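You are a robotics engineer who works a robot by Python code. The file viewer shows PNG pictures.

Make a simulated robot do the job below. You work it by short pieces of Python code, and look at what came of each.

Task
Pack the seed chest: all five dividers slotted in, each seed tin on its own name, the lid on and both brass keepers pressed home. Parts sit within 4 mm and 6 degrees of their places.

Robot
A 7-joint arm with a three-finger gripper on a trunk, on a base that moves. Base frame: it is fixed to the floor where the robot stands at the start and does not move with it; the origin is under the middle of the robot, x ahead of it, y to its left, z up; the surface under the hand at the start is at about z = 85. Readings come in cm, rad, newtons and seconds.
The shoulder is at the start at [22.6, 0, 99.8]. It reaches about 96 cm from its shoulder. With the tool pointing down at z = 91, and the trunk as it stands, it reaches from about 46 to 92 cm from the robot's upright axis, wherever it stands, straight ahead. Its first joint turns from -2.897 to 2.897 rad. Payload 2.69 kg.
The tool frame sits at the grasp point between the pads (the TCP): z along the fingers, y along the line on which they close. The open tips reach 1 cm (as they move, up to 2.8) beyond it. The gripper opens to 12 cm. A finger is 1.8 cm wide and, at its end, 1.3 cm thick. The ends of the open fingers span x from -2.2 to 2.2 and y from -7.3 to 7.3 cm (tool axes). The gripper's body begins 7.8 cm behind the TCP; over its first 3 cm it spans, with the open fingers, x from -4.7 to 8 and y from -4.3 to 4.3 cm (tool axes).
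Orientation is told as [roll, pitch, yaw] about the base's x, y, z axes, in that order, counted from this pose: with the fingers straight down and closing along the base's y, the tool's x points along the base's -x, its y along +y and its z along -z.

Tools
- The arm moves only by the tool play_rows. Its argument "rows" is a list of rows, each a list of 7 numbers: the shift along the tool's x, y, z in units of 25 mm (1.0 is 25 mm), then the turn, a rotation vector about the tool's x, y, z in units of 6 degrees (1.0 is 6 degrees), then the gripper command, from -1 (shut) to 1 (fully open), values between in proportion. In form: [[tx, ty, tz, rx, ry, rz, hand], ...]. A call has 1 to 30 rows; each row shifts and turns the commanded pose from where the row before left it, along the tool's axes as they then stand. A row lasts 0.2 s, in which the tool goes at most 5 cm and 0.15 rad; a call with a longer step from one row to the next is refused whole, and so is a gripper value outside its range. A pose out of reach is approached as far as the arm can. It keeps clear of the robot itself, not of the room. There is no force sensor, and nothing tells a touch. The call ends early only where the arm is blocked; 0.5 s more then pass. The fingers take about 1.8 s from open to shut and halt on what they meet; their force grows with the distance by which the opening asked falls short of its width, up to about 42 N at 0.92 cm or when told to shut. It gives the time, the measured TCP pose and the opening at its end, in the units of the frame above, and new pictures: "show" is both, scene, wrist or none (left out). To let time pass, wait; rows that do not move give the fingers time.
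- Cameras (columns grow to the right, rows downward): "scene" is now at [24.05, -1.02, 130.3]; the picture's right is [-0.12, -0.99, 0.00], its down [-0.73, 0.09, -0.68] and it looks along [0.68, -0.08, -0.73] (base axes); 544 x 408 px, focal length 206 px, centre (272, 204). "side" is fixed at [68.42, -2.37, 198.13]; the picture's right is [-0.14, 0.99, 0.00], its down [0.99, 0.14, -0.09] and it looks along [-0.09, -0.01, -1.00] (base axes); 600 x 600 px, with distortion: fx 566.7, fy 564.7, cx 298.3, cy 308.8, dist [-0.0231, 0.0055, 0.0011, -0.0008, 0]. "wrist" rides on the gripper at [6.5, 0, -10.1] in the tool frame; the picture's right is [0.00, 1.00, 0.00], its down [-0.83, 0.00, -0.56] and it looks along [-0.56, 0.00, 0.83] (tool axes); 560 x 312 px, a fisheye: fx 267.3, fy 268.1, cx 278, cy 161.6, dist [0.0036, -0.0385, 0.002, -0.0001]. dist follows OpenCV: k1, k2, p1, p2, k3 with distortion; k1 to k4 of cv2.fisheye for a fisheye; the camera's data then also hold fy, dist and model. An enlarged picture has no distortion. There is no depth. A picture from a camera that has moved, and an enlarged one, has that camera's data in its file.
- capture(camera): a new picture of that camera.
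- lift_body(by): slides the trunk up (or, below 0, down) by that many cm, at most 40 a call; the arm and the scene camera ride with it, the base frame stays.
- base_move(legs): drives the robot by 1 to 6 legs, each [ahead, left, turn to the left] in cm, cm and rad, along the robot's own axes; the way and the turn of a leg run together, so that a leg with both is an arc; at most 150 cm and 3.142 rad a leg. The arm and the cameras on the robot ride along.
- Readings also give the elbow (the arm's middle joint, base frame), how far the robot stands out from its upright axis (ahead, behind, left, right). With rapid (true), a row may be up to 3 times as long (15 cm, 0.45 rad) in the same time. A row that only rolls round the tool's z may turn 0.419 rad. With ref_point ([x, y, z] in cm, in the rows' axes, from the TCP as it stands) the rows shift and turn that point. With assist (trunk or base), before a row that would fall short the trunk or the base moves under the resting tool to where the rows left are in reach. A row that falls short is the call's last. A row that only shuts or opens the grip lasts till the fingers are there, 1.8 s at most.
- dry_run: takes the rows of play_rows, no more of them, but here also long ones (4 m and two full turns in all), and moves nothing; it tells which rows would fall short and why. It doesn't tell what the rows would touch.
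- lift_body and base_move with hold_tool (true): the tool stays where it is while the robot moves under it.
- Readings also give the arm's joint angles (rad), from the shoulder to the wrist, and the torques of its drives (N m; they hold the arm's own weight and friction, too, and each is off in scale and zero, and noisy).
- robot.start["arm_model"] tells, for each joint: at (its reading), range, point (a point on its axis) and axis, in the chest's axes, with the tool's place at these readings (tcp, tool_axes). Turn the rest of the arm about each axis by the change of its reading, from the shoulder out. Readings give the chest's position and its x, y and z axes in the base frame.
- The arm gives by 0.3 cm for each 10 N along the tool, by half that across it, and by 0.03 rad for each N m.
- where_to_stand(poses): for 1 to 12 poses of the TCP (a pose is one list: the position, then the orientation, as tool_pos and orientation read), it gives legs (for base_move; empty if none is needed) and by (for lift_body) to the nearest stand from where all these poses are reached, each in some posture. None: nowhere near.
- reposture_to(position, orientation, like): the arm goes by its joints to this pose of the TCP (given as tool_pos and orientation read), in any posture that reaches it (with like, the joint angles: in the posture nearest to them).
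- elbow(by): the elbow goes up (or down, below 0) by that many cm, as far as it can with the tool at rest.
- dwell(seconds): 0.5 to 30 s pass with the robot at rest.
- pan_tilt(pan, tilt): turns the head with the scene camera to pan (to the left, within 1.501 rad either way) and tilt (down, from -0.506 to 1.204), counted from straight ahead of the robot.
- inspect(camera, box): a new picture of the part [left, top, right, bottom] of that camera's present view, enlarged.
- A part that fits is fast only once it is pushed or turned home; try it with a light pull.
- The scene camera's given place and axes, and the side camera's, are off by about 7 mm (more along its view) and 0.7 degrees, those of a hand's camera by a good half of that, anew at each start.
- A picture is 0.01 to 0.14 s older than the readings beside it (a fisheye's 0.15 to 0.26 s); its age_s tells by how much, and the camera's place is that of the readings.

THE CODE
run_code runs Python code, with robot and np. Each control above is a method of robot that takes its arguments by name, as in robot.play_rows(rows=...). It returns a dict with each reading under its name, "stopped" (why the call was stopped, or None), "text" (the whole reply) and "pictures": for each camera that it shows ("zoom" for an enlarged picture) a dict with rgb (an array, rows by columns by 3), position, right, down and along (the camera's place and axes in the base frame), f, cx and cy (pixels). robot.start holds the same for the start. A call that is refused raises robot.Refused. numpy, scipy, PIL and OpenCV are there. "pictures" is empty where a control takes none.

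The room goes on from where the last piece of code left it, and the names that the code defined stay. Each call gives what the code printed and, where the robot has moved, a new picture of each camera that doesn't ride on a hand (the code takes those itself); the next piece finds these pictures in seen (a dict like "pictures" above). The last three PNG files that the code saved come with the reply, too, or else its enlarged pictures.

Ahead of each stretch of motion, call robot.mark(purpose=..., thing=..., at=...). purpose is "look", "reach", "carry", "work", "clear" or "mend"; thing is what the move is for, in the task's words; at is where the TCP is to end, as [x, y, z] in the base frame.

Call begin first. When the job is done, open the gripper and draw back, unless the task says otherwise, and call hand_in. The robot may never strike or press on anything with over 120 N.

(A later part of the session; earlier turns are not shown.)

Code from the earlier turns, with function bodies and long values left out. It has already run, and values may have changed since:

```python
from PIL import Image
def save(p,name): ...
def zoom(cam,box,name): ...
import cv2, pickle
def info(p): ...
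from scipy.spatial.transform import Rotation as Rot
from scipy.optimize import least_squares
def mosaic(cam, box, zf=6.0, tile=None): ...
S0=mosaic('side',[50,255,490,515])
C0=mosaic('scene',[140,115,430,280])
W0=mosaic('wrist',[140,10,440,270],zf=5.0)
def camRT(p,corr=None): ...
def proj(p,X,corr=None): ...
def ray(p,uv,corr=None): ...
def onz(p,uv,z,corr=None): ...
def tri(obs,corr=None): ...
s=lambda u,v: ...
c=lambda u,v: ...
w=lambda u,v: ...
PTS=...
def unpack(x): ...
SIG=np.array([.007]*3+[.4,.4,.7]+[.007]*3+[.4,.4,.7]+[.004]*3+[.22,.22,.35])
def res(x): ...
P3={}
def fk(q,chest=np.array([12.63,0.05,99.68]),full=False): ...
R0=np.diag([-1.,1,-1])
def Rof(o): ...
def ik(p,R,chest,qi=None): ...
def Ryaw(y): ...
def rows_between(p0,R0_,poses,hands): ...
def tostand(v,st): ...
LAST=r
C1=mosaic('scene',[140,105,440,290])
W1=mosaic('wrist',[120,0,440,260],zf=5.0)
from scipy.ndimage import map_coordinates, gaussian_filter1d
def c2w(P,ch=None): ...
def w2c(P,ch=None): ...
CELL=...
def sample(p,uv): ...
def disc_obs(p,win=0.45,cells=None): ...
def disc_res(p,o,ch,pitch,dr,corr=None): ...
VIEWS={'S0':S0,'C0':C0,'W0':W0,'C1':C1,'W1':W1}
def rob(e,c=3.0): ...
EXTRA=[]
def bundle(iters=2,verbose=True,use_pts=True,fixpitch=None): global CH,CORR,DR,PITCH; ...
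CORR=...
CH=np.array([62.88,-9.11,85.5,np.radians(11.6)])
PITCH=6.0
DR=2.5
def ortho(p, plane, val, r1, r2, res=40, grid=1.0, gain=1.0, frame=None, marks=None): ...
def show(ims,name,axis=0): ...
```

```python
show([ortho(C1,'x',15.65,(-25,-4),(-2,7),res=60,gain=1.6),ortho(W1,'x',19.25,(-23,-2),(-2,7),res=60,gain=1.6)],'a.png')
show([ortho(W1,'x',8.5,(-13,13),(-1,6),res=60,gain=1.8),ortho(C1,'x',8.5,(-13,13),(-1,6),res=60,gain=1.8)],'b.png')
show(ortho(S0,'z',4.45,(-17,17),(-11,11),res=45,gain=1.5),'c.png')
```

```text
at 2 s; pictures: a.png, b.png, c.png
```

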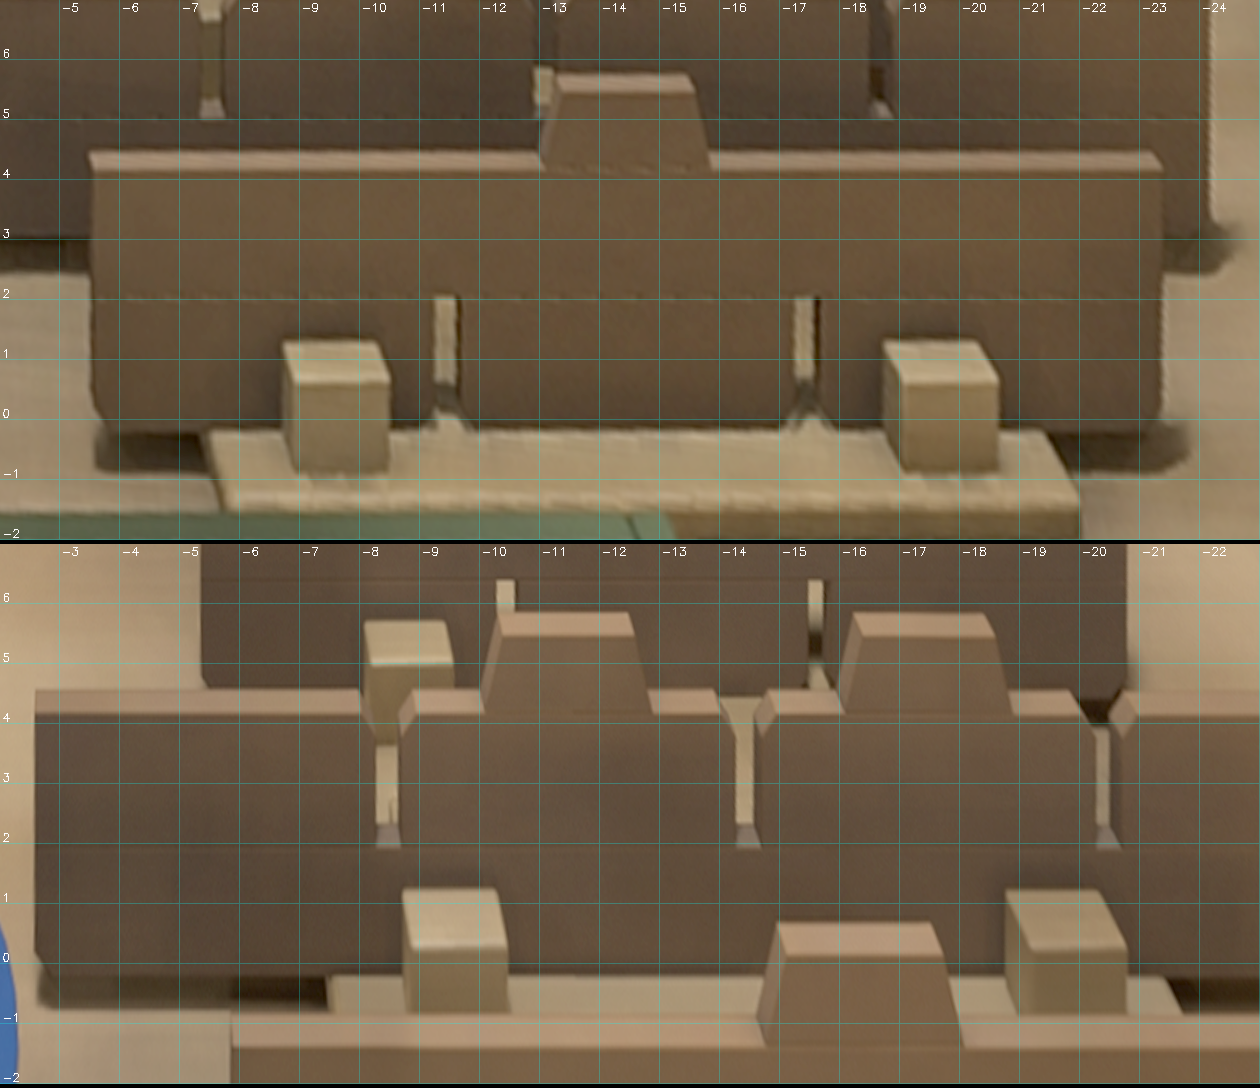

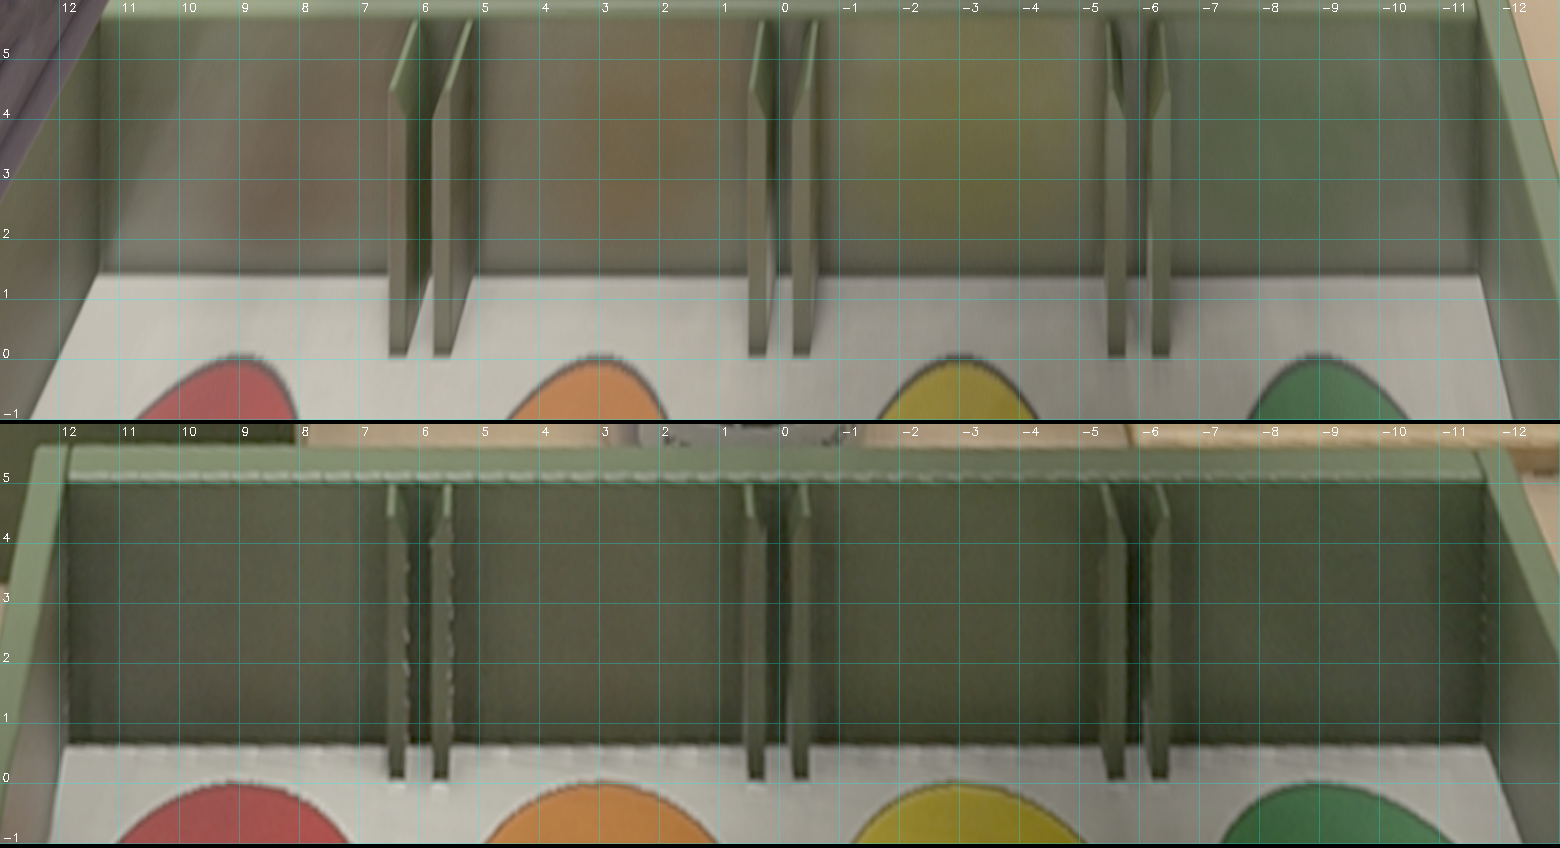

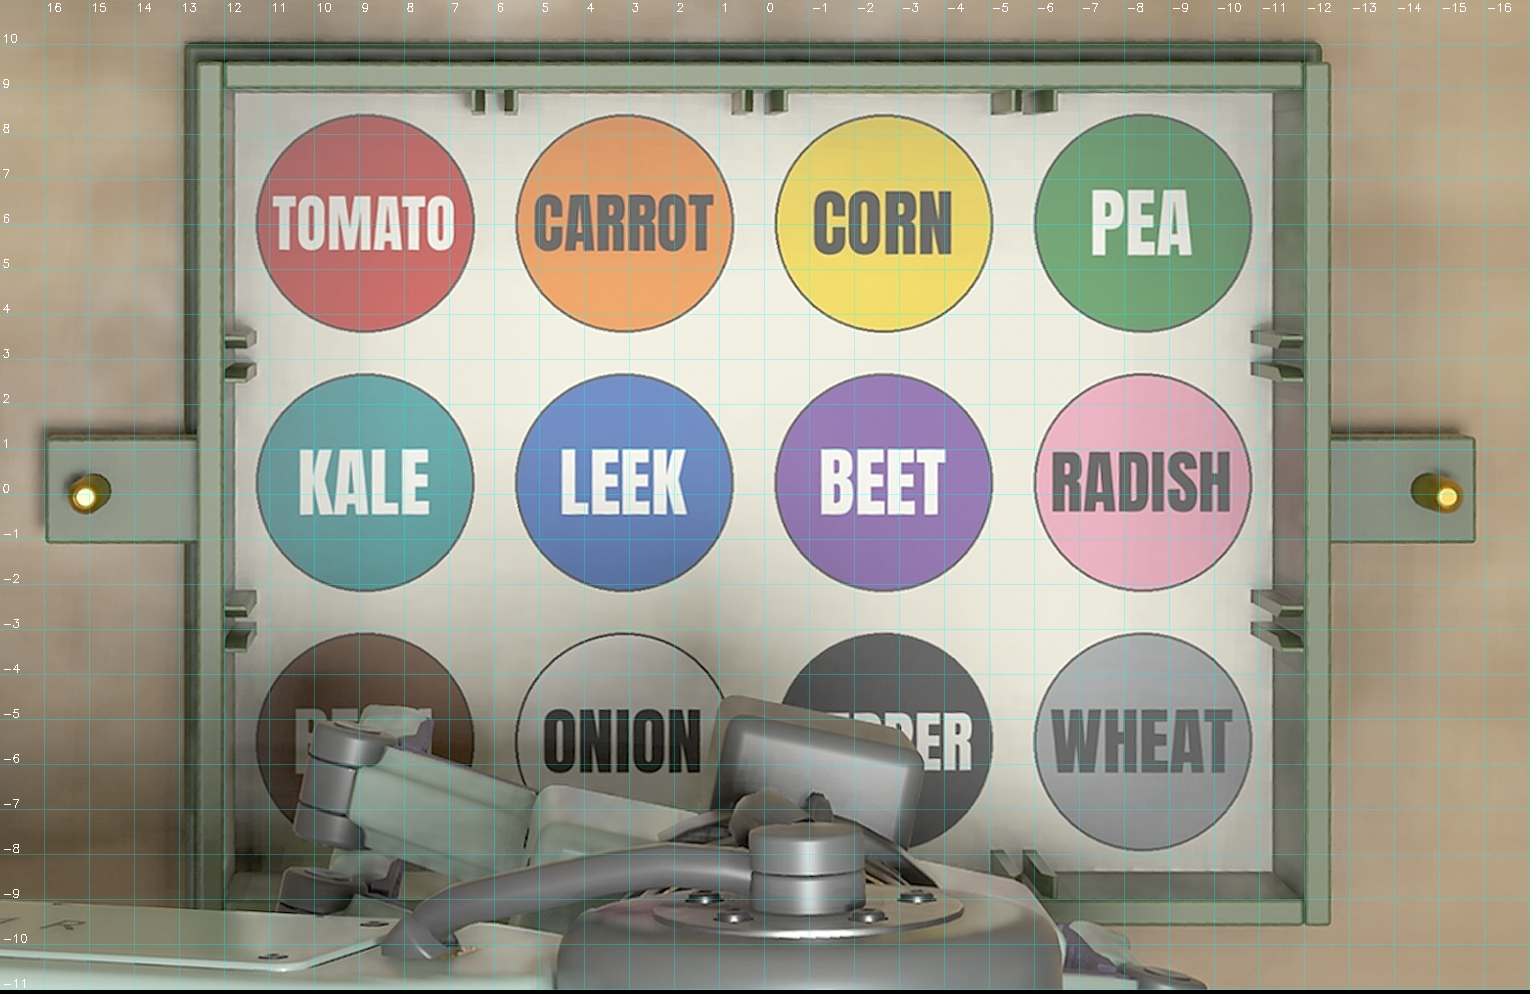

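```python
print('wall', [np.round(w2c(onz(S0,np.array(uv)*1.5,z)),1) for uv,z in [((20,805),0),((20,822),8),((1740,680),0),((1740,715),8)]])
from scipy.spatial.transform import Slerp
CMD={'p':np.array(LAST['tool_pos']),'R':Rof(LAST['orientation']),'h':1.0}
def hand(w): return float(np.clip(-1+2*w/12.0,-1,1))
def yaw_of(R):
    M=R@R0.T; return np.arctan2(M[1,0],M[0,0])
def plan(pts,yaw1=None,w1=None,v=4.0,w=0.135,rnd=3.0,turn=(0,1),grip=(0,1),vend=None,acc=1.3,R1=None,slow=None,start=None):
    """rounded path through world points; yaw1 absolute (unwrapped from CMD['yaw']); returns poses,hands"""
    st=CMD if start is None else start
    P=[st['p']]+[np.array(q,float) for q in pts]
    dense=[P[0]]
    for i in range(1,len(P)):
        if i<len(P)-1:
            a=P[i]-P[i-1]; b=P[i+1]-P[i]; la=np.linalg.norm(a); lb=np.linalg.norm(b)
            rr=rnd[i-1] if np.ndim(rnd) else rnd
            A=P[i]-a/max(la,1e-9)*min(rr,la*(0.5 if i>1 else 0.9)); B=P[i]+b/max(lb,1e-9)*min(rr,lb*(0.5 if i<len(P)-2 else 0.9))
            dense+=list(np.linspace(dense[-1],A,60)[1:]); t=np.linspace(0,1,40)[1:,None]
            dense+=list((1-t)**2*A+2*t*(1-t)*P[i]+t**2*B)
        else: dense+=list(np.linspace(dense[-1],P[i],60)[1:])
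    D=np.array(dense); s_=np.r_[0,np.cumsum(np.linalg.norm(np.diff(D,axis=0),axis=1)+1e-9)]; L=s_[-1]
    S=np.linspace(0,L,600); D=np.stack([np.interp(S,s_,D[:,k]) for k in range(3)],1)
    def frac(rg):
        a,b=rg; a=a*L if 0<=a<=1 else (a if a>0 else L+a); b=b*L if 0<=b<=1 else (b if b>0 else L+b)
        return np.clip((S-a)/max(b-a,1e-9),0,1)
    u=frac(turn); u=0.5*u+0.5*(u*u*(3-2*u))
    y0=st['yaw']; y1=y0 if yaw1 is None else yaw1
    yaw=y0+(y1-y0)*u
    T0=Rot.from_matrix(Ryaw(y0).T@st['R']).as_rotvec()
    T1=T0 if R1 is None else Rot.from_matrix(Ryaw(y1).T@R1).as_rotvec()
    T=T0+(T1-T0)*u[:,None]
    h=st['h']+((st['h'] if w1 is None else hand(w1))-st['h'])*frac(grip)
    ds=L/599; ang=np.abs(np.gradient(yaw))+np.linalg.norm(np.gradient(T,axis=0),axis=1)
    vm=np.minimum(v,w*ds/np.maximum(ang,1e-12))
    vm=np.minimum(vm,0.22*ds/np.maximum(np.abs(np.gradient(h)),1e-12))
    tan=np.gradient(D,axis=0)/ds; kap=np.linalg.norm(np.gradient(tan,axis=0),axis=1)/ds
    vm=np.minimum(vm,np.maximum(np.sqrt(1.5*acc/np.maximum(kap,1e-6)),0.5))
    for (a,b,vv) in (slow or []):
        a=a if a>=0 else L+a; b=b if b>0 else L+b
        vm=np.where((S>=a)&(S<=b),np.minimum(vm,vv),vm)
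    vm[0]=min(vm[0],0.3); vm[-1]=min(vm[-1],0.2 if vend is None else vend)
    for i in range(1,600): vm[i]=min(vm[i],np.sqrt(vm[i-1]**2+2*acc*ds))
    for i in range(598,-1,-1): vm[i]=min(vm[i],np.sqrt(vm[i+1]**2+2*acc*ds))
    tt=np.r_[0,np.cumsum(2*ds/(vm[1:]+vm[:-1]))]; n=max(1,int(np.ceil(tt[-1])))
    ti=np.linspace(0,tt[-1],n+1)[1:]; I=lambda a:np.interp(ti,tt,a)
    pos=np.stack([I(D[:,k]) for k in range(3)],1); TT=np.stack([I(T[:,k]) for k in range(3)],1)
    return [dict(p=pos[k],yaw=y,R=Ryaw(y)@Rot.from_rotvec(TT[k]).as_matrix(),h=hh) for k,(y,hh) in enumerate(zip(I(yaw),I(h)))]
CMD['yaw']=yaw_of(CMD['R'])
LOG=[]
def mkrows(tr,st=None):
    st=CMD if st is None else st
    return rows_between(st['p'],st['R'],[(t['p'],t['R']) for t in tr],[t['h'] for t in tr])
def run(tr,quiet=False):
    global LAST
    nc=int(np.ceil(len(tr)/30)); n=int(np.ceil(len(tr)/nc))
    for k in range(0,len(tr),n):
        part=tr[k:k+n]
        r=robot.play_rows(rows=mkrows(part)); LAST=r
        CMD.update({a:(b.copy() if hasattr(b,'copy') else b) for a,b in part[-1].items()})
        e=np.array(r['tool_pos'])-CMD['p']; er=Rot.from_matrix(Rof(r['orientation'])@CMD['R'].T).as_rotvec()
        LOG.append((dict(CMD),r))
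        if not quiet or r['stopped']: print('t',r['t'],'rows',len(part),'chest-frame',np.round(w2c(r['tool_pos']),2),'err',np.round(e,2),np.round(er,4),'open',r['opening'],'q',r['joint angles'],'tq',r['joint torques'],'trunk',r['trunk travel left (down, up)'],'stopped',r['stopped'])
        if r['stopped']: print(r['text']); raise RuntimeError('stopped')
    return r
def grip(w,n=1):
    t=dict(CMD); t['h']=hand(w); return run([t]*n)
YC=CH[3]
tgt=c2w([19.4,-14.47,10.5])
tr=plan([c2w([18,-13.5,17]),tgt],yaw1=YC+np.pi/2,w1=1.8,rnd=6,turn=(0,0.95),grip=(0,0.8),R1=Ryaw(YC+np.pi/2))
print(len(tr),robot.dry_run(rows=mkrows(tr))['text'])
robot.mark(purpose='reach',thing='first long divider',at=c2w([19.4,-14.47,5.2]).round(1).tolist())
run(tr)
w=robot.capture(camera='wrist')['pictures']['wrist']; save(w,'a.png')
```

```text
wall [array([ 34. , -78.6, -85.6]), array([ 34.3, -75.2, -77.6]), array([ 32.6,  69.1, -85.6]), array([ 34.4,  66.3, -77.6])]
15 every row is in reach
t 5.3 rows 15 chest-frame [ 19.53 -14.53  10.37] err [ 0.14 -0.03 -0.13] [0.0023 0.0035 0.0033] open 1.86 q [-0.424, 1.986, 1.504, 1.466, 1.162, 1.676, 0.485] tq [-0.38, 16.51, -8.39, -2.71, -0.01, -0.13, 0.03] trunk [-57.5, 3.8] stopped None
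at 5 s; pictures: scene, side, a.png
```

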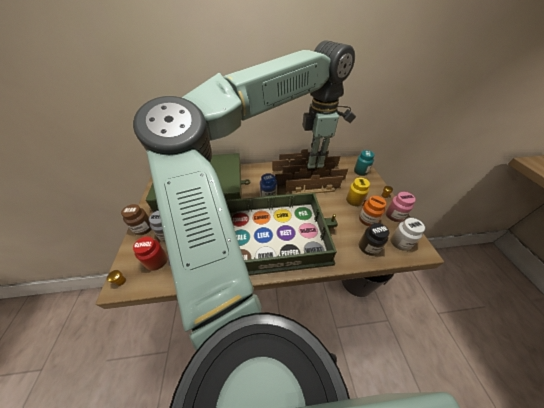

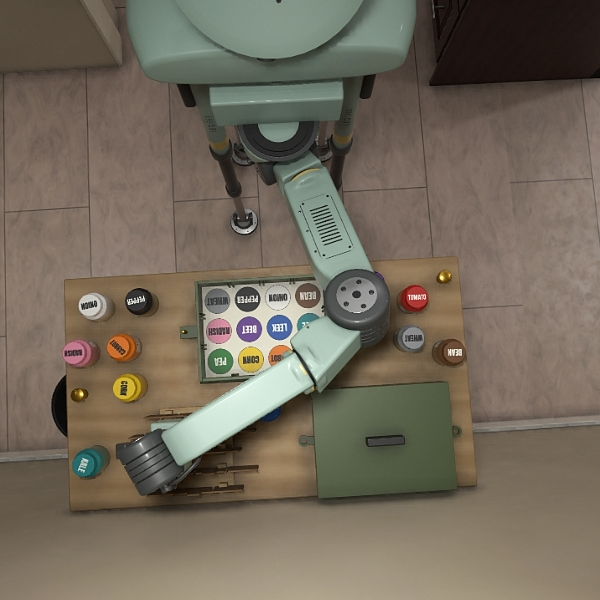

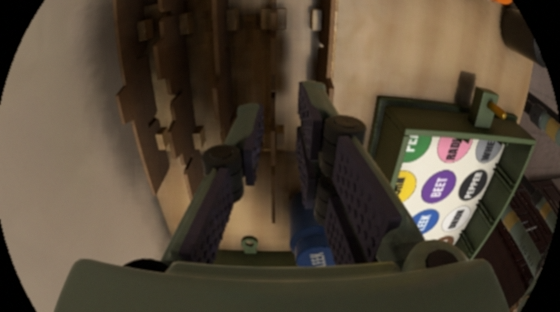

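```python
W2=mosaic('wrist',[200,30,530,260],zf=4.0); W2['state']=LAST
C2=mosaic('scene',[215,90,375,290]); C2L=mosaic('scene',[90,190,190,300])
S2=mosaic('side',[395,255,495,355])
Image.fromarray(W2['rgb']).resize((W2['rgb'].shape[1]*2//3,W2['rgb'].shape[0]*2//3)).save('a.png'); save(C2,'b.png')
show([C2L['rgb'],S2['rgb']],'c.png',axis=1)
VIEWS['W2']=W2; VIEWS['C2']=C2
bundle(fixpitch=6.0)
```

```text
CH [62.95  -9.173 85.58 ] 11.56 pitch 5.999974828201363 DR 2.5198231877822814 sd [0.0571 0.0574 0.2372 0.0026 0.001 ]
{'side': [0.0019, 0.0049, -0.0009, 0.2184, -0.0957, 0.5257], 'scene': [0.0022, -0.0046, -0.0012, -0.0509, 0.4733, -1.0111], 'wrist': [-0.0034, -0.0006, 0.0004, -0.184, 0.1095, -0.0637]}
S0 527 0.0033 [ 0.  0.  0. -0.  0. -0.] 2.525
C0 456 0.0123 [-0.      0.0004 -0.      0.0005 -0.0125  0.0164] 2.516
W0 529 0.0038 [ 0.0002  0.0002 -0.0009 -0.0055  0.041   0.0034] 2.522
C1 482 0.0095 [ 0.0001 -0.0001  0.0001 -0.0002  0.0049 -0.0008] 2.516
W1 467 0.0032 [ 0.0002 -0.0007  0.001   0.0175 -0.0457  0.0004] 2.522
W2 22 0.0243 [-0.0002 -0.0003 -0.0001  0.002   0.0017  0.0004] 2.52
C2 443 0.0099 [ 0.0001 -0.0003  0.     -0.0117  0.0073 -0.0168] 2.517
at 5 s; pictures: b.png, c.png
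```

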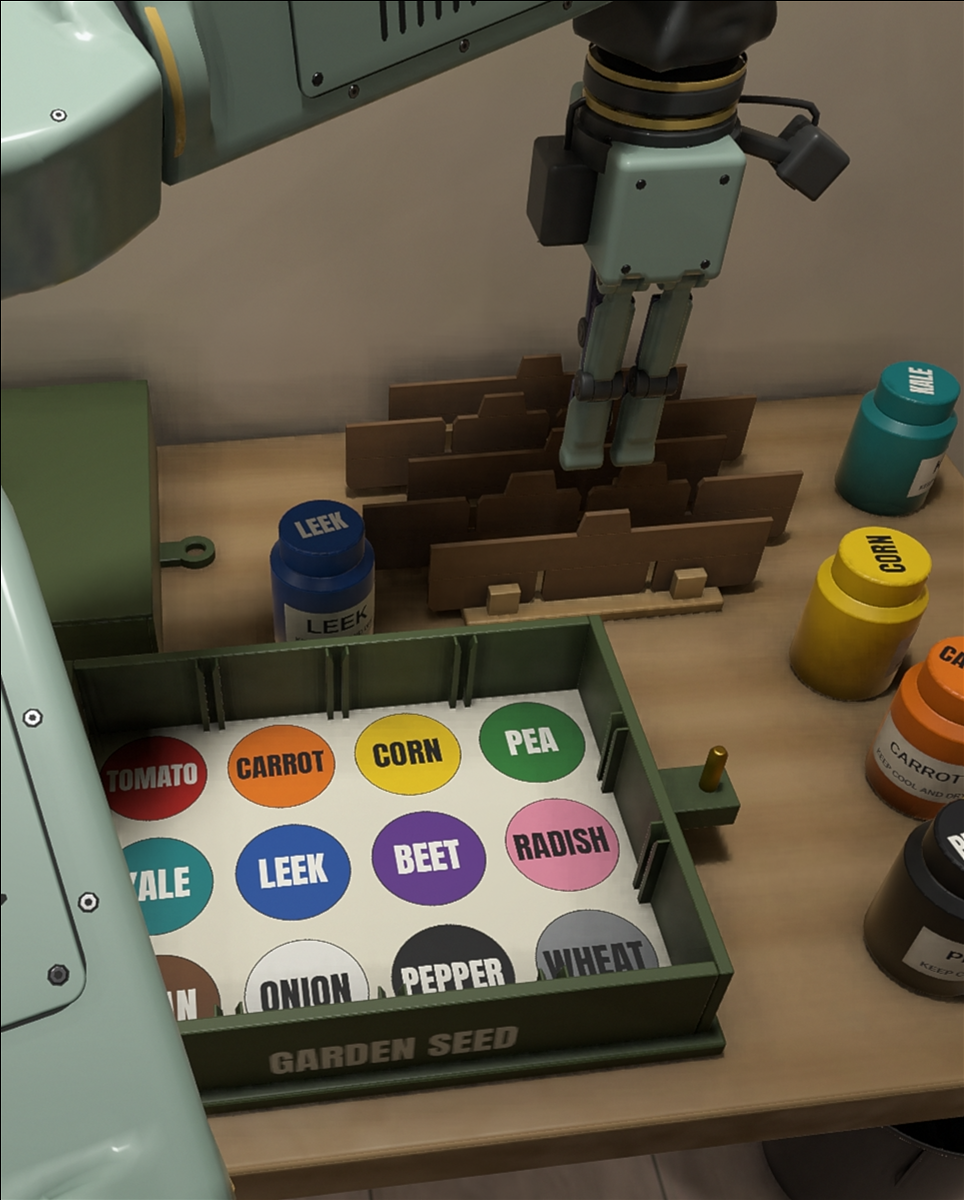

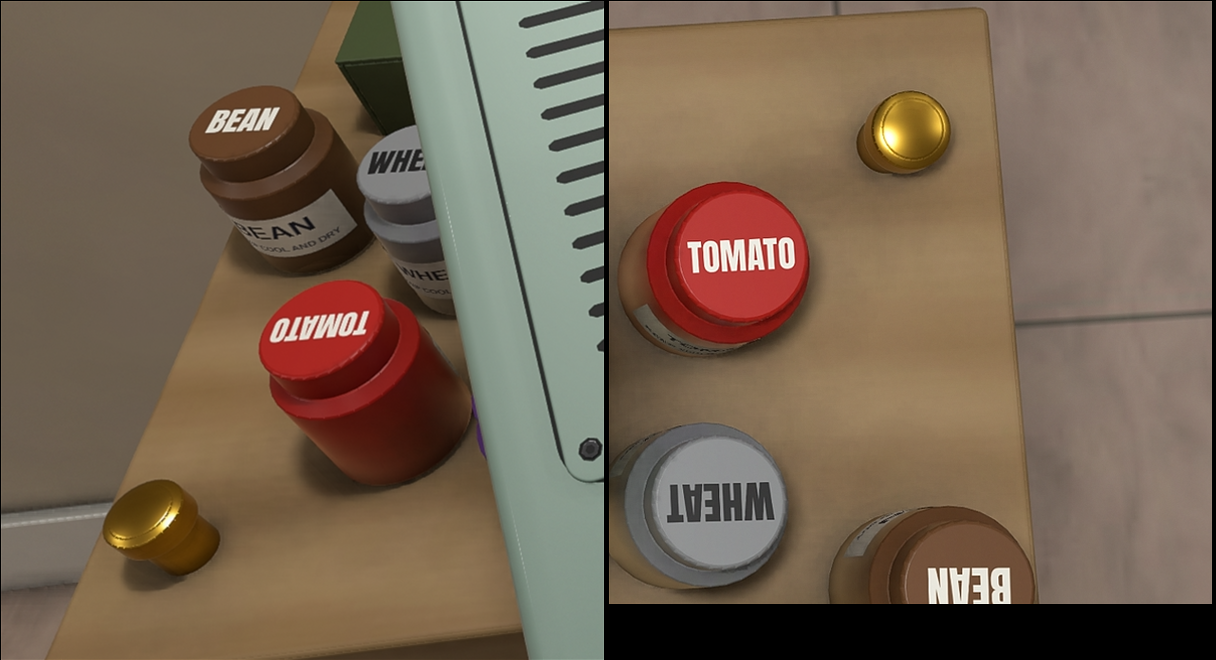

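```python
print(W2['rgb'].shape,W2['cx'],W2['cy'],W2['f'])
def crop(p,box,scale=1.0,gain=1.0):
    im=p['rgb'][max(0,box[1]):box[3],max(0,box[0]):box[2]]
    im=np.clip(255*(im/255.)**(1/gain),0,255).astype(np.uint8)
    return cv2.resize(im,None,fx=scale,fy=scale,interpolation=cv2.INTER_AREA if scale<1 else cv2.INTER_CUBIC)
show(crop(W2,[0,0,10000,10000],1200/W2['rgb'].shape[1],1.4),'a.png')
show(ortho(W2,'z',0,(-13,13),(-10,10),res=30,marks=[(j*6,i*6,2.5) for i,j in CELL.values()]),'b.png')
```

```text
(3143, 2657, 3) 363.75538531900304 2294.0880319148932 1069.2
at 5 s; pictures: a.png, b.png
```

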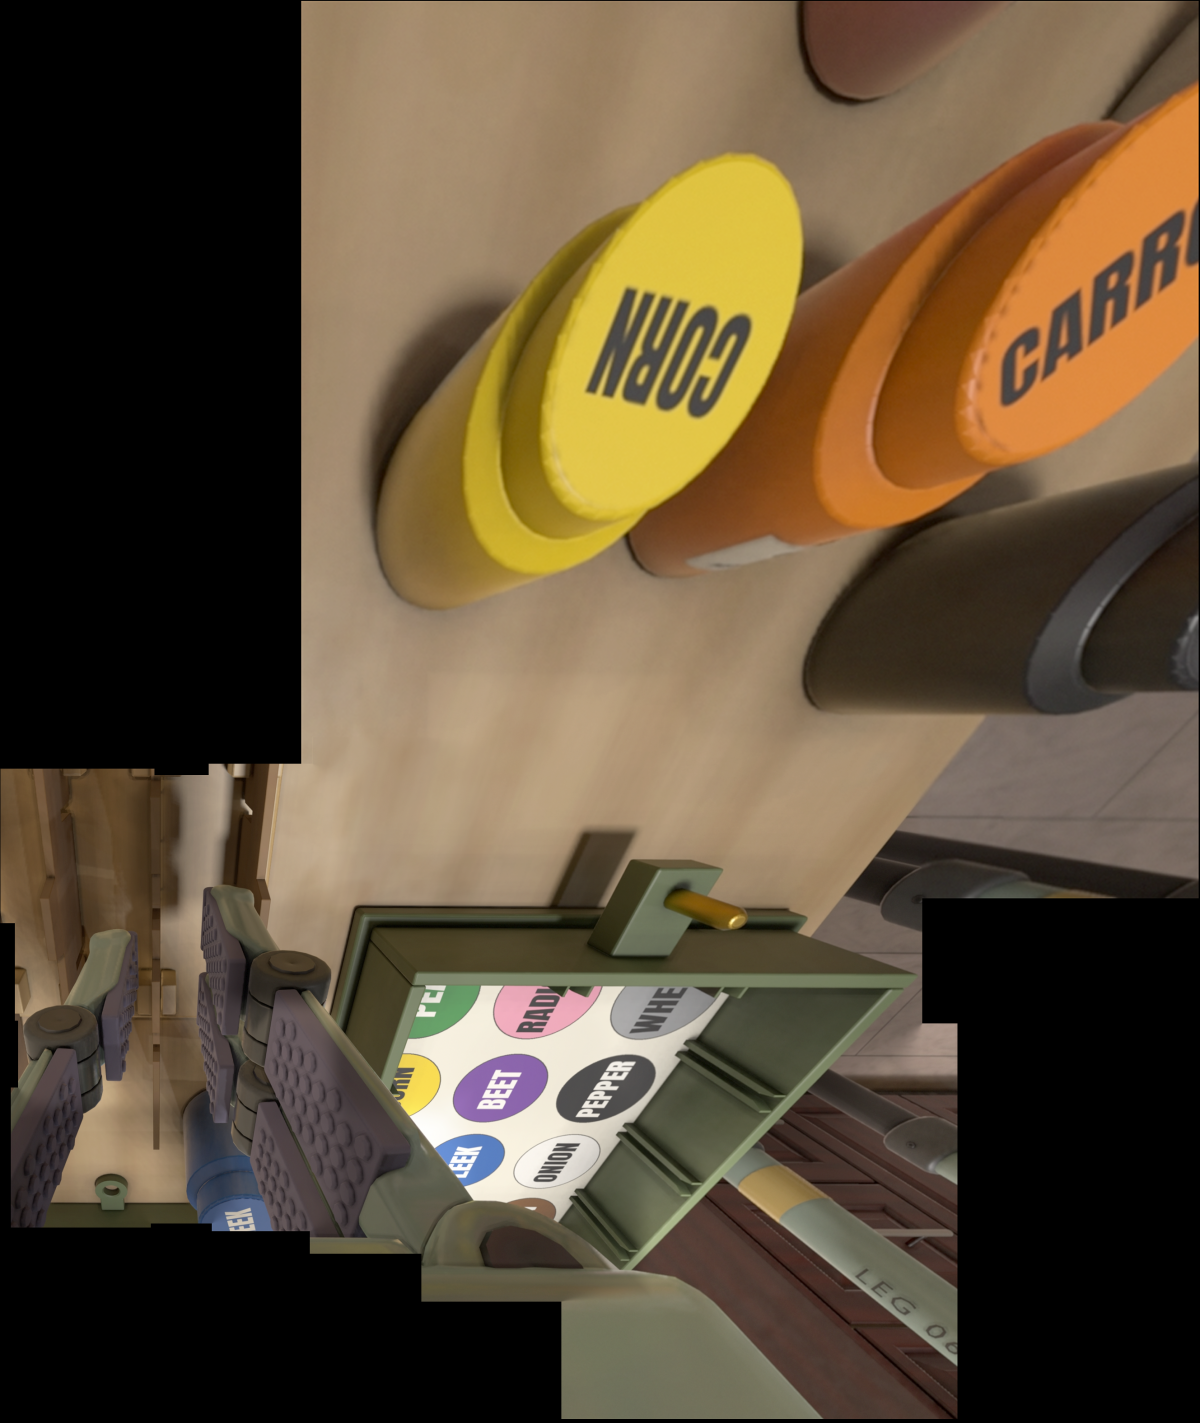

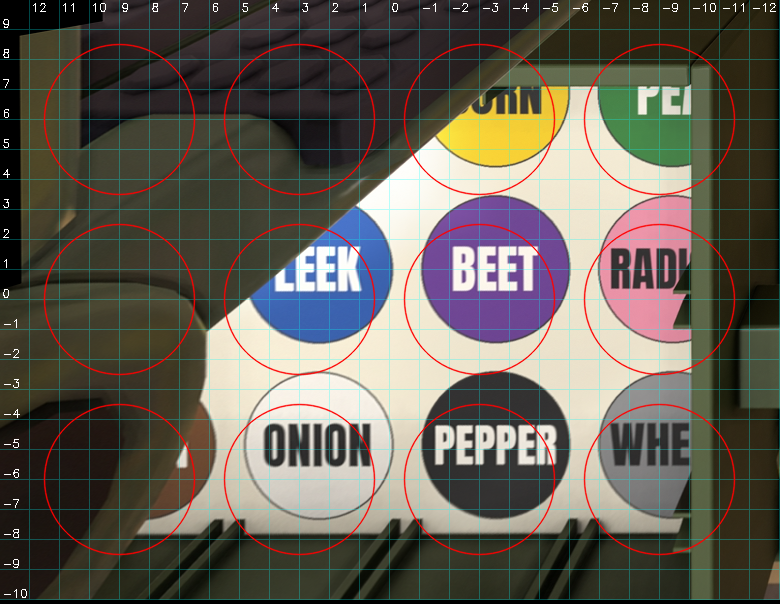

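```python
W2['adj']=np.r_[0,0,0,Rot.from_euler('z',YC).apply([-1.05,0.55,0])]
W2['dobs']=disc_obs(W2,win=0.4); print(len(W2['dobs'])); W2['frozen']=True
W2['adj']=np.zeros(6)
_rob=rob
def rob(e,c=3.0): return _rob(e,c*10)
bundle(iters=1,fixpitch=6.0)
rob=_rob; W2['frozen']=False
bundle(iters=2,fixpitch=6.0)
for n,ob in PTS.items(): P3[n]=tri(ob)
print({n:np.round(w2c(P3[n]),2).tolist() for n in P3})
```

```text
278
CH [63.344 -9.009 85.32 ] 11.651 pitch 6.000182139234418 DR 2.5197619001041804 sd [0.0439 0.0528 0.2367 0.0026 0.001 ]
{'side': [0.0018, 0.0082, -0.0026, -0.0592, 0.3169, 0.7036], 'scene': [0.0022, -0.0058, -0.0023, -0.1471, 0.3641, -0.5602], 'wrist': [-0.0022, 0.0019, -0.0006, -0.0838, 0.382, 0.2982]}
S0 526 0.0039 [ 0.  0.  0.  0. -0. -0.] 2.525
C0 454 0.0128 [ 0.0002  0.0006  0.0001 -0.0153  0.0173  0.0273] 2.516
W0 529 0.0037 [-0.0009 -0.0005 -0.0013 -0.0232  0.0634 -0.0959] 2.522
C1 483 0.0096 [ 0.0001 -0.0003  0.      0.0073 -0.0079 -0.0087] 2.516
W1 467 0.0031 [-0.0009 -0.0015  0.0005  0.0431 -0.0798 -0.105 ] 2.522
W2 278 0.0092 [-0.0021  0.0018  0.001  -0.0215  0.0115  0.2067] 2.52
C2 441 0.0098 [-0.     -0.0003 -0.      0.0048 -0.0042 -0.0204] 2.517
CH [63.323 -9.014 85.336] 11.664 pitch 6.00019560019756 DR 2.5202705301800283 sd [0.044  0.053  0.2367 0.0026 0.001 ]
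{'side': [0.0013, 0.005, -0.0027, 0.3064, 0.2355, 0.73], 'scene': [0.0022, -0.0058, -0.0025, -0.1435, 0.3702, -0.5833], 'wrist': [-0.0022, 0.0018, -0.0007, -0.0843, 0.3794, 0.2639]}
S0 526 0.0036 [ 0.  0.  0.  0.  0. -0.] 2.525
C0 454 0.0126 [ 0.0001  0.0005  0.     -0.0161  0.0189  0.0211] 2.516
W0 528 0.0036 [-0.0008 -0.0005 -0.0013 -0.0207  0.0588 -0.1058] 2.522
C1 485 0.0092 [ 0.     -0.0002  0.0001  0.01   -0.0074 -0.0045] 2.516
W1 467 0.0031 [-0.0009 -0.0015  0.0006  0.0436 -0.0765 -0.1152] 2.522
W2 282 0.0062 [-0.002   0.0017  0.0008 -0.022   0.0071  0.2273] 2.52
C2 441 0.0098 [ 0.     -0.0003 -0.      0.003  -0.0062 -0.0183] 2.517
{'NR': [-9.53, -12.53, 4.47], 'FR': [9.56, -12.56, 4.45], 'FL': [9.54, 12.62, 4.58], 'NL': [-9.55, 12.6, 4.27], 'pinR': [0.07, -14.92, 5.49], 'pinL': [0.02, 15.02, 5.49], 'leek': [15.3, -0.01, 6.57], 'dPEA': [6.0, -9.01, -0.09], 'dTOM': [5.99, 9.04, -0.09], 'dCORN': [6.0, -3.01, -0.1], 'dCAR': [6.02, 3.01, -0.09], 'dRAD': [-0.02, -9.0, -0.04], 'dBEET': [-0.0, -3.01, -0.09], 'dLEEK': [-0.03, 3.01, -0.07], 'dKALE': [-0.03, 9.0, -0.02], 'dWH': [-6.03, -9.0, -0.1], 'lidNR': [12.56, 8.53, 4.06], 'lidFR': [32.48, 8.48, 4.15], 'lidFL': [32.52, 34.43, 4.16], 'lidNL': [12.63, 34.48, 4.14], 'lidringR': [22.49, 6.42, -0.46], 'd1L': [15.79, -5.42, 4.22], 'd1R': [15.78, -23.36, 4.2], 'd2L': [19.46, -2.44, 4.06], 'd2R': [19.41, -26.4, 4.09], 'd3L': [23.0, -5.42, 4.23], 'd3R': [22.93, -23.39, 4.21], 'd4L': [26.66, -2.45, 4.16], 'd4R': [26.62, -26.45, 4.02], 'd5L': [30.16, -5.46, 4.22], 'd5R': [30.21, -23.4, 4.04], 'onion': [-6.01, -32.1, 6.61], 'pepper': [-6.36, -23.38, 6.49], 'radish': [2.82, -35.28, 6.69], 'carrot': [2.27, -26.98, 6.6], 'corn': [9.86, -26.14, 6.57], 'kale': [23.45, -34.08, 6.48], 'wheat': [3.89, 27.97, 6.59], 'pea': [0.83, 20.57, 6.59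], 'beet': [-6.83, 21.22, 6.47], 'keepR': [10.86, -36.54, 1.95], 'tabNR': [-12.34, -39.81, -1.21], 'tomato': [-4.1, 29.21, 6.71], 'bean': [6.66, 35.47, 6.71]}
at 5 s; pictures: none, as the robot has not moved
```

```python
Rm=np.array([[0,1,0],[-0.83,0,-0.56],[-0.56,0,0.83]]).T
for n in ['W0','W1','W2']:
    p=VIEWS[n]; st=p['state']; Rt=Rof(st['orientation']); Rc=np.array([p['right'],p['down'],p['along']]).T
    print(n,'cam in tool',np.round(Rt.T@(p['position']-np.array(st['tool_pos'])),2),np.round(Rot.from_matrix(Rt.T@Rc).as_rotvec(),4))
    A=np.array(st['chest axes']).T; pp,RR=fk(np.array(st['joint angles']),np.zeros(3))
    pf=A@pp+st['chest position']; print('   fk-tool',np.round(pf-st['tool_pos'],2),'chest',st['chest position'],'tool',st['tool_pos'],'cam',p['position'], np.round(Rot.from_matrix(A@RR@Rt.T).as_rotvec(),4))
print(CMD['p'],C1['position'],C2['position'],C0['position'])
print(LAST['text'])
```

```text
W0 cam in tool [  6.61  -0.06 -10.04] [-0.4613 -0.4611  1.5152]
   fk-tool [ 0.02  0.02 -0.15] chest [12.63, 0.05, 99.68] tool [56.7, -8.79, 109.79] cam [ 50.09  -8.85 119.83] [ 0.0013 -0.0012 -0.0012]
W1 cam in tool [ 6.48 -0.07 -9.96] [-0.4607 -0.4588  1.5168]
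   fk-tool [0.04 0.11 0.  ] chest [21.2, -12.21, 99.84] tool [66.16, -12.29, 109.85] cam [ 59.82 -13.63 119.81] [-0.0001 -0.0011  0.0009]
W2 cam in tool [  6.46   0.01 -10.12] [-0.4597 -0.4615  1.5165]
   fk-tool [ 0.01 -0.14  0.  ] chest [21.26, -12.45, 99.66] tool [85.0, -19.46, 95.95] cam [ 86.34 -25.81 106.05] [-0.001  -0.0016  0.0009]
[ 84.8573915  -19.43061831  96.07538023] [ 32.65 -11.03 130.31] [ 32.72 -11.11 130.26] [ 24.05  -1.02 130.3 ]
t: 5.3
tool_pos: [85.0, -19.46, 95.95]
orientation: [0.003, -0.003, 1.776]
opening: 1.86
joint angles: [-0.424, 1.986, 1.504, 1.466, 1.162, 1.676, 0.485]
joint torques: [-0.38, 16.51, -8.39, -2.71, -0.01, -0.13, 0.03]
elbow: [60.05, 5.95, 114.62]
joints allow a turn about the tool's z of: [2.443, -3.491]
trunk travel left (down, up): [-57.5, 3.8]
robot x, y, heading: [8.98, -14.64, 0.199]
stands out: [78.7, 30.6, 30.6, 30.6]
chest position: [21.26, -12.45, 99.66]
chest axes: [[0.9805, 0.1965, 0.0], [-0.1965, 0.9805, 0.0002], [0.0001, -0.0002, 1.0]]
head pan, tilt: [-0.12, 0.822]
at 5 s; pictures: none, as the robot has not moved
```

```python
show([ortho(W2,'z',4.5,(-17,14),(-11,11),res=30,gain=1.5),ortho(W2,'z',6.55,(-30,-22),(0,13),res=50,gain=1.2,marks=[(-26.14,9.86,2.0)])],'a.png',axis=1)
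show(ortho(W2,'z',4.15,(-23,-1),(14,25),res=60,gain=1.7),'b.png')
tc=w2c(LAST['tool_pos']); print(tc)
show(ortho(C2,'x',tc[0]-1.6,(-19,-10),(5,19),res=60,gain=1.5),'c.png')
bundle(iters=1)
```

```text
[ 19.1179207  -14.6126707   10.61422672]
CH [63.177 -9.075 84.996] 11.661 pitch 6.067503972017667 DR 2.548433380845625 sd [0.0594 0.0558 0.2542 0.0026 0.0184]
{'side': [0.0017, 0.005, -0.0027, 0.3307, 0.1127, -0.1769], 'scene': [0.0022, -0.0057, -0.0025, -0.1026, 0.6461, -1.0665], 'wrist': [-0.0022, 0.0017, -0.0008, -0.1467, 0.1722, 0.1231]}
S0 526 0.0035 [0. 0. 0. 0. 0. 0.] 2.553
C0 454 0.0126 [ 0.0001  0.0007  0.     -0.0699  0.0285  0.0264] 2.544
W0 529 0.0036 [-0.0007 -0.0004 -0.0013 -0.0577  0.0641 -0.0617] 2.55
C1 485 0.0093 [ 0.     -0.0003  0.0001  0.0348 -0.0069 -0.0072] 2.544
W1 467 0.0031 [-0.0007 -0.0018  0.0005  0.0848 -0.0784 -0.0747] 2.551
W2 282 0.006 [-0.0022  0.0015  0.0009 -0.0208 -0.0062  0.1391] 2.548
C2 441 0.0099 [ 0.     -0.0004 -0.      0.0282 -0.0066 -0.0221] 2.546
at 5 s; pictures: a.png, b.png, c.png
```

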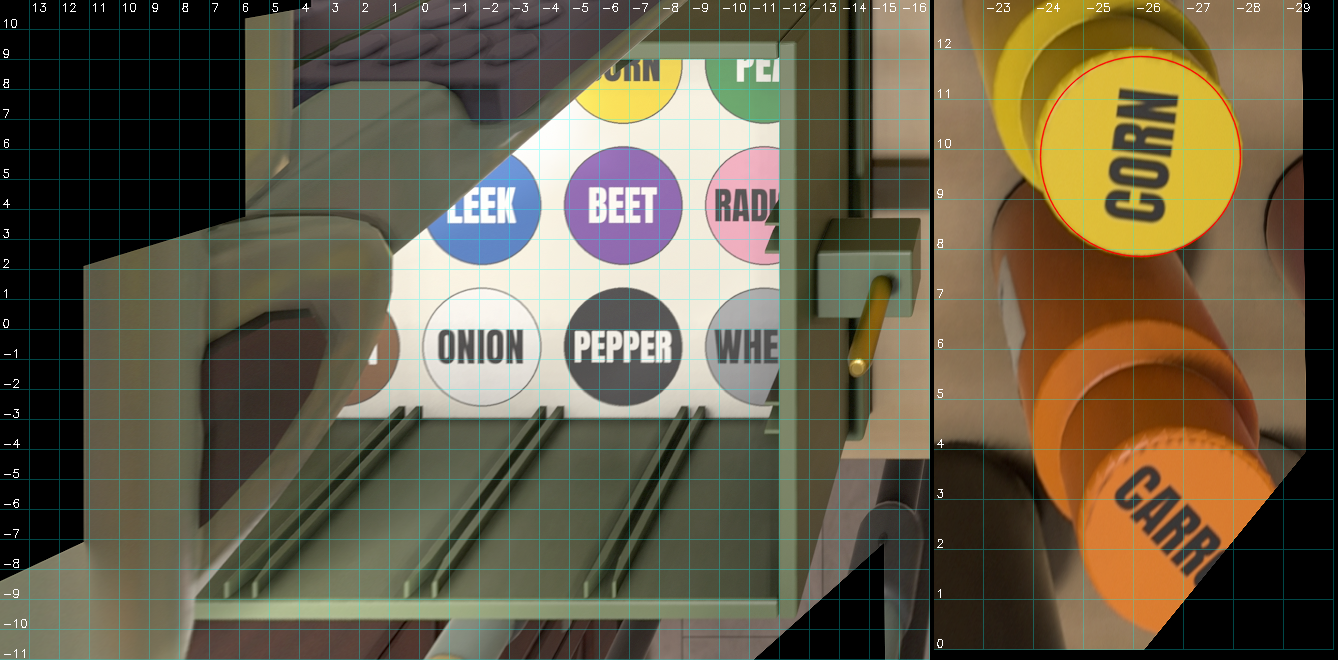

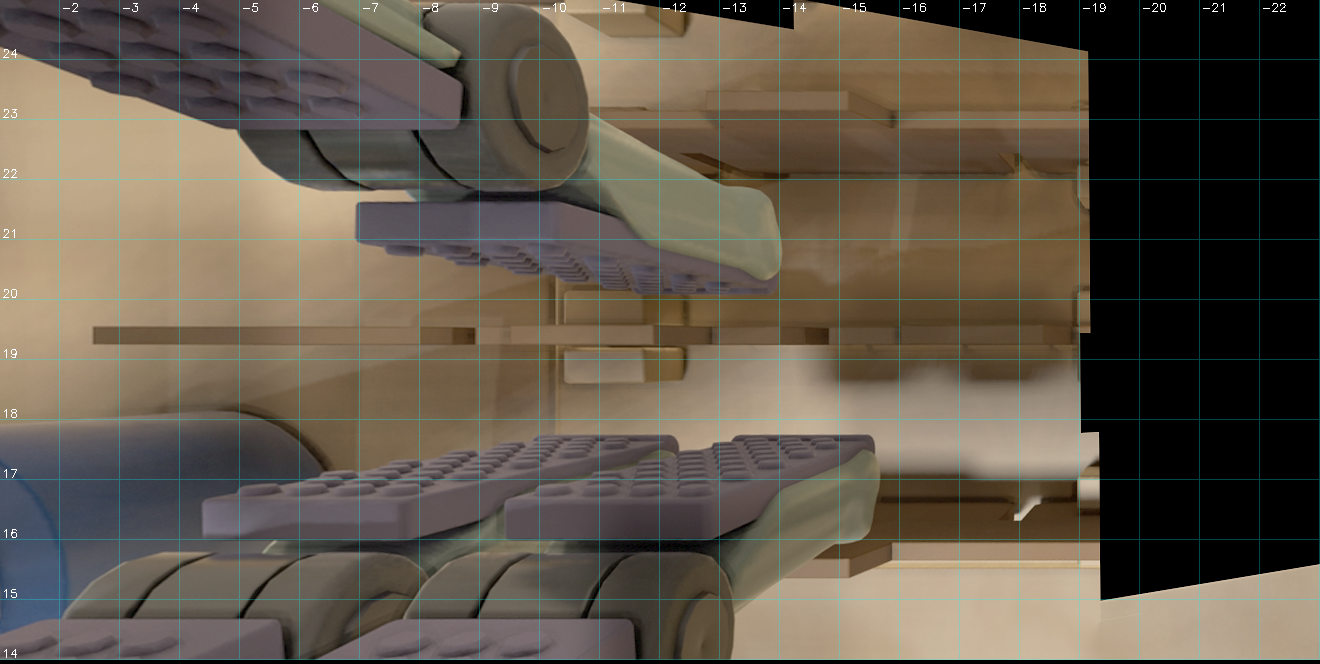

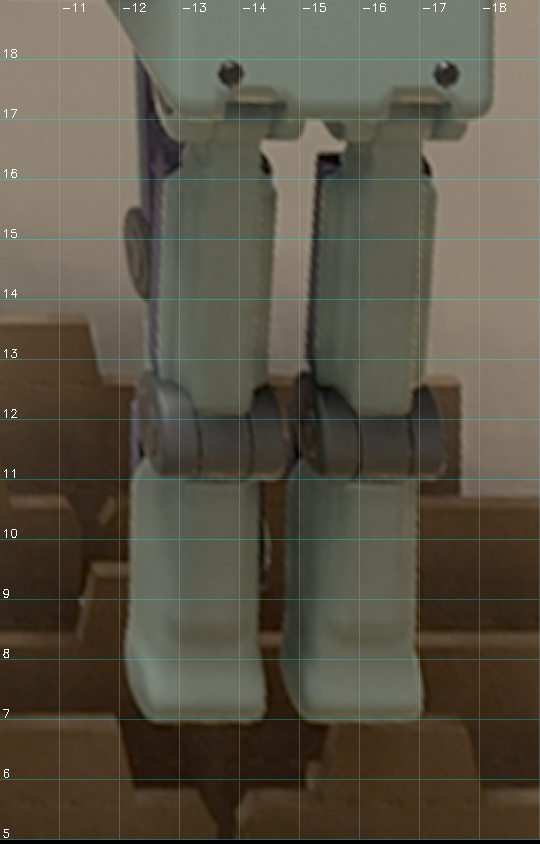

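```python
CH=np.r_[CH[:4],PITCH/6]; DR=2.52; PITCH=6.0
for p in VIEWS.values(): p['dr']=2.52
def c2w(P,ch=None):
    ch=CH if ch is None else ch
    return ch[4]*np.asarray(P,float)@Rot.from_euler('z',ch[3]).as_matrix().T+ch[:3]
def w2c(P,ch=None):
    ch=CH if ch is None else ch
    return (np.asarray(P,float)-ch[:3])@Rot.from_euler('z',ch[3]).as_matrix()/ch[4]
def disc_res(p,o,ch,dr,corr=None):
    X=w2c(onz(p,o[:,2:4],ch[2],corr),ch)
    return np.hypot(X[:,0]-o[:,0]*6,X[:,1]-o[:,1]*6)-dr
def bundle(iters=1,verbose=True,sprior=0.02,c=3.0):
    global CORR,CH,YC
    for it in range(iters):
        vs=list(VIEWS.values())
        for p in vs:
            if not p.get('frozen'): p['dobs']=disc_obs(p,win=0.45 if it==0 and 'adj' not in p else 0.15,cells=p.get('cells'))
            p.setdefault('adj',np.zeros(6))
        def f(x):
            corr=unpack(x); r=[x[:18]/SIG,[(x[22]-1)/sprior]]; ch=x[18:23]
            for k,p in enumerate(vs):
                p['adj']=x[23+7*k:29+7*k]
                r.append(p['adj']/(np.array([.0012]*3+[.08]*3) if p['cam']!='side' else 1e-4))
                if len(p['dobs'])>10: r.append(rob(disc_res(p,p['dobs'],ch,x[29+7*k],corr)/0.01,c)*0.4)
                r.append([(x[29+7*k]-2.52)/0.02])
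            for n,ob in PTS.items():
                P=tri(ob,corr)
                for p,uv in ob: r.append(rob((proj(p,P,corr)-uv)/1.5,1.5))
            for g in EXTRA: r.append(g(corr,ch))
            return np.concatenate(r)
        x0=np.concatenate([CORR['side'],CORR['scene'],CORR['wrist'],CH]+[np.r_[p['adj'],p.get('dr',DR)] for p in vs])
        sol=least_squares(f,x0,x_scale='jac',max_nfev=20); x=sol.x; f(x)
        CORR=unpack(x.copy()); CH=x[18:23].copy(); YC=CH[3]
        for k,p in enumerate(vs): p['adj']=x[23+7*k:29+7*k].copy(); p['dr']=x[29+7*k]
    if verbose:
        sd=np.sqrt(np.diag(np.linalg.inv(sol.jac.T@sol.jac)))
        print('CH',np.round(CH[:3],3),np.degrees(CH[3]).round(3),'scale',CH[4].round(4),'sd',sd[18:23].round(4)); print({k:np.round(v,4).tolist() for k,v in CORR.items()})
        for n,p in VIEWS.items():
            e=disc_res(p,p['dobs'],CH,p['dr']) if len(p['dobs'])>10 else np.zeros(1)
            print(n,len(e),np.median(abs(e)).round(4),np.round(p['adj'],4),round(p['dr'],3))
bundle()
print('cam',w2c(camRT(W2)[1]),'tcp',w2c(LAST['tool_pos']),'cmd',w2c(CMD['p']))
# pad corners in the wrist picture -> tool frame
def tool_from_cam(p):
    # TCP pose implied by a calibrated wrist picture
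    R,t=camRT(p); return R@RCT.T, t-R@RCT.T@TCT
Rn=Rot.from_rotvec([-0.4606,-0.4605,1.5162]).as_matrix()
def mount():
    global RCT,TCT
    RCT=Rn@Rot.from_rotvec(CORR['wrist'][:3]).as_matrix(); TCT=np.array([6.5,0,-10.06])+Rn@CORR['wrist'][3:]
mount(); Rt,pt=tool_from_cam(W2); print('tcp by cam',w2c(pt),TCT)
def toolframe(p):
    Rt,pt=tool_from_cam(p); return lambda P:P@Rt.T+pt
show(ortho(W2,'z',2.7,(-3,3),(-4,4),res=120,gain=1.7,grid=0.5,frame=toolframe(W2)),'a.png')
show(ortho(W2,'z',4.15,(-23,-1),(17,24),res=60,gain=1.7),'b.png')
```

```text
CH [63.191 -9.054 85.034] 11.587 scale 1.0098 sd [0.0819 0.074  0.2693 0.0027 0.004 ]
{'side': [0.0013, 0.006, -0.0014, 0.2303, 0.0985, -0.0599], 'scene': [0.0022, -0.0049, -0.0015, -0.1617, 0.609, -0.9998], 'wrist': [-0.0021, 0.001, 0.0003, -0.1124, 0.1863, 0.1395]}
S0 526 0.0036 [0. 0. 0. 0. 0. 0.] 2.525
C0 454 0.0128 [ 0.0001  0.0006  0.0001 -0.07    0.0344  0.0272] 2.516
W0 529 0.0035 [-0.0007 -0.0006 -0.0013 -0.0489  0.0674 -0.0708] 2.522
C1 485 0.0092 [ 0.     -0.0003  0.0001  0.028  -0.0079 -0.0091] 2.516
W1 467 0.003 [-0.0006 -0.0016  0.0005  0.0928 -0.0906 -0.0816] 2.522
W2 282 0.0057 [-0.0022  0.0013  0.0009 -0.024  -0.0053  0.1598] 2.52
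C2 441 0.0098 [ 0.     -0.0004 -0.      0.0202 -0.0077 -0.0251] 2.517
cam [ 19.2103766  -20.62934359  20.95901688] tcp [ 19.08813845 -14.43303972  10.81051149] cmd [ 18.95563352 -14.37616984  10.93467723]
tcp by cam [ 19.04380522 -14.41145139  11.01685263] [  6.26705865  -0.1113353  -10.04747954]
at 5 s; pictures: a.png, b.png
```

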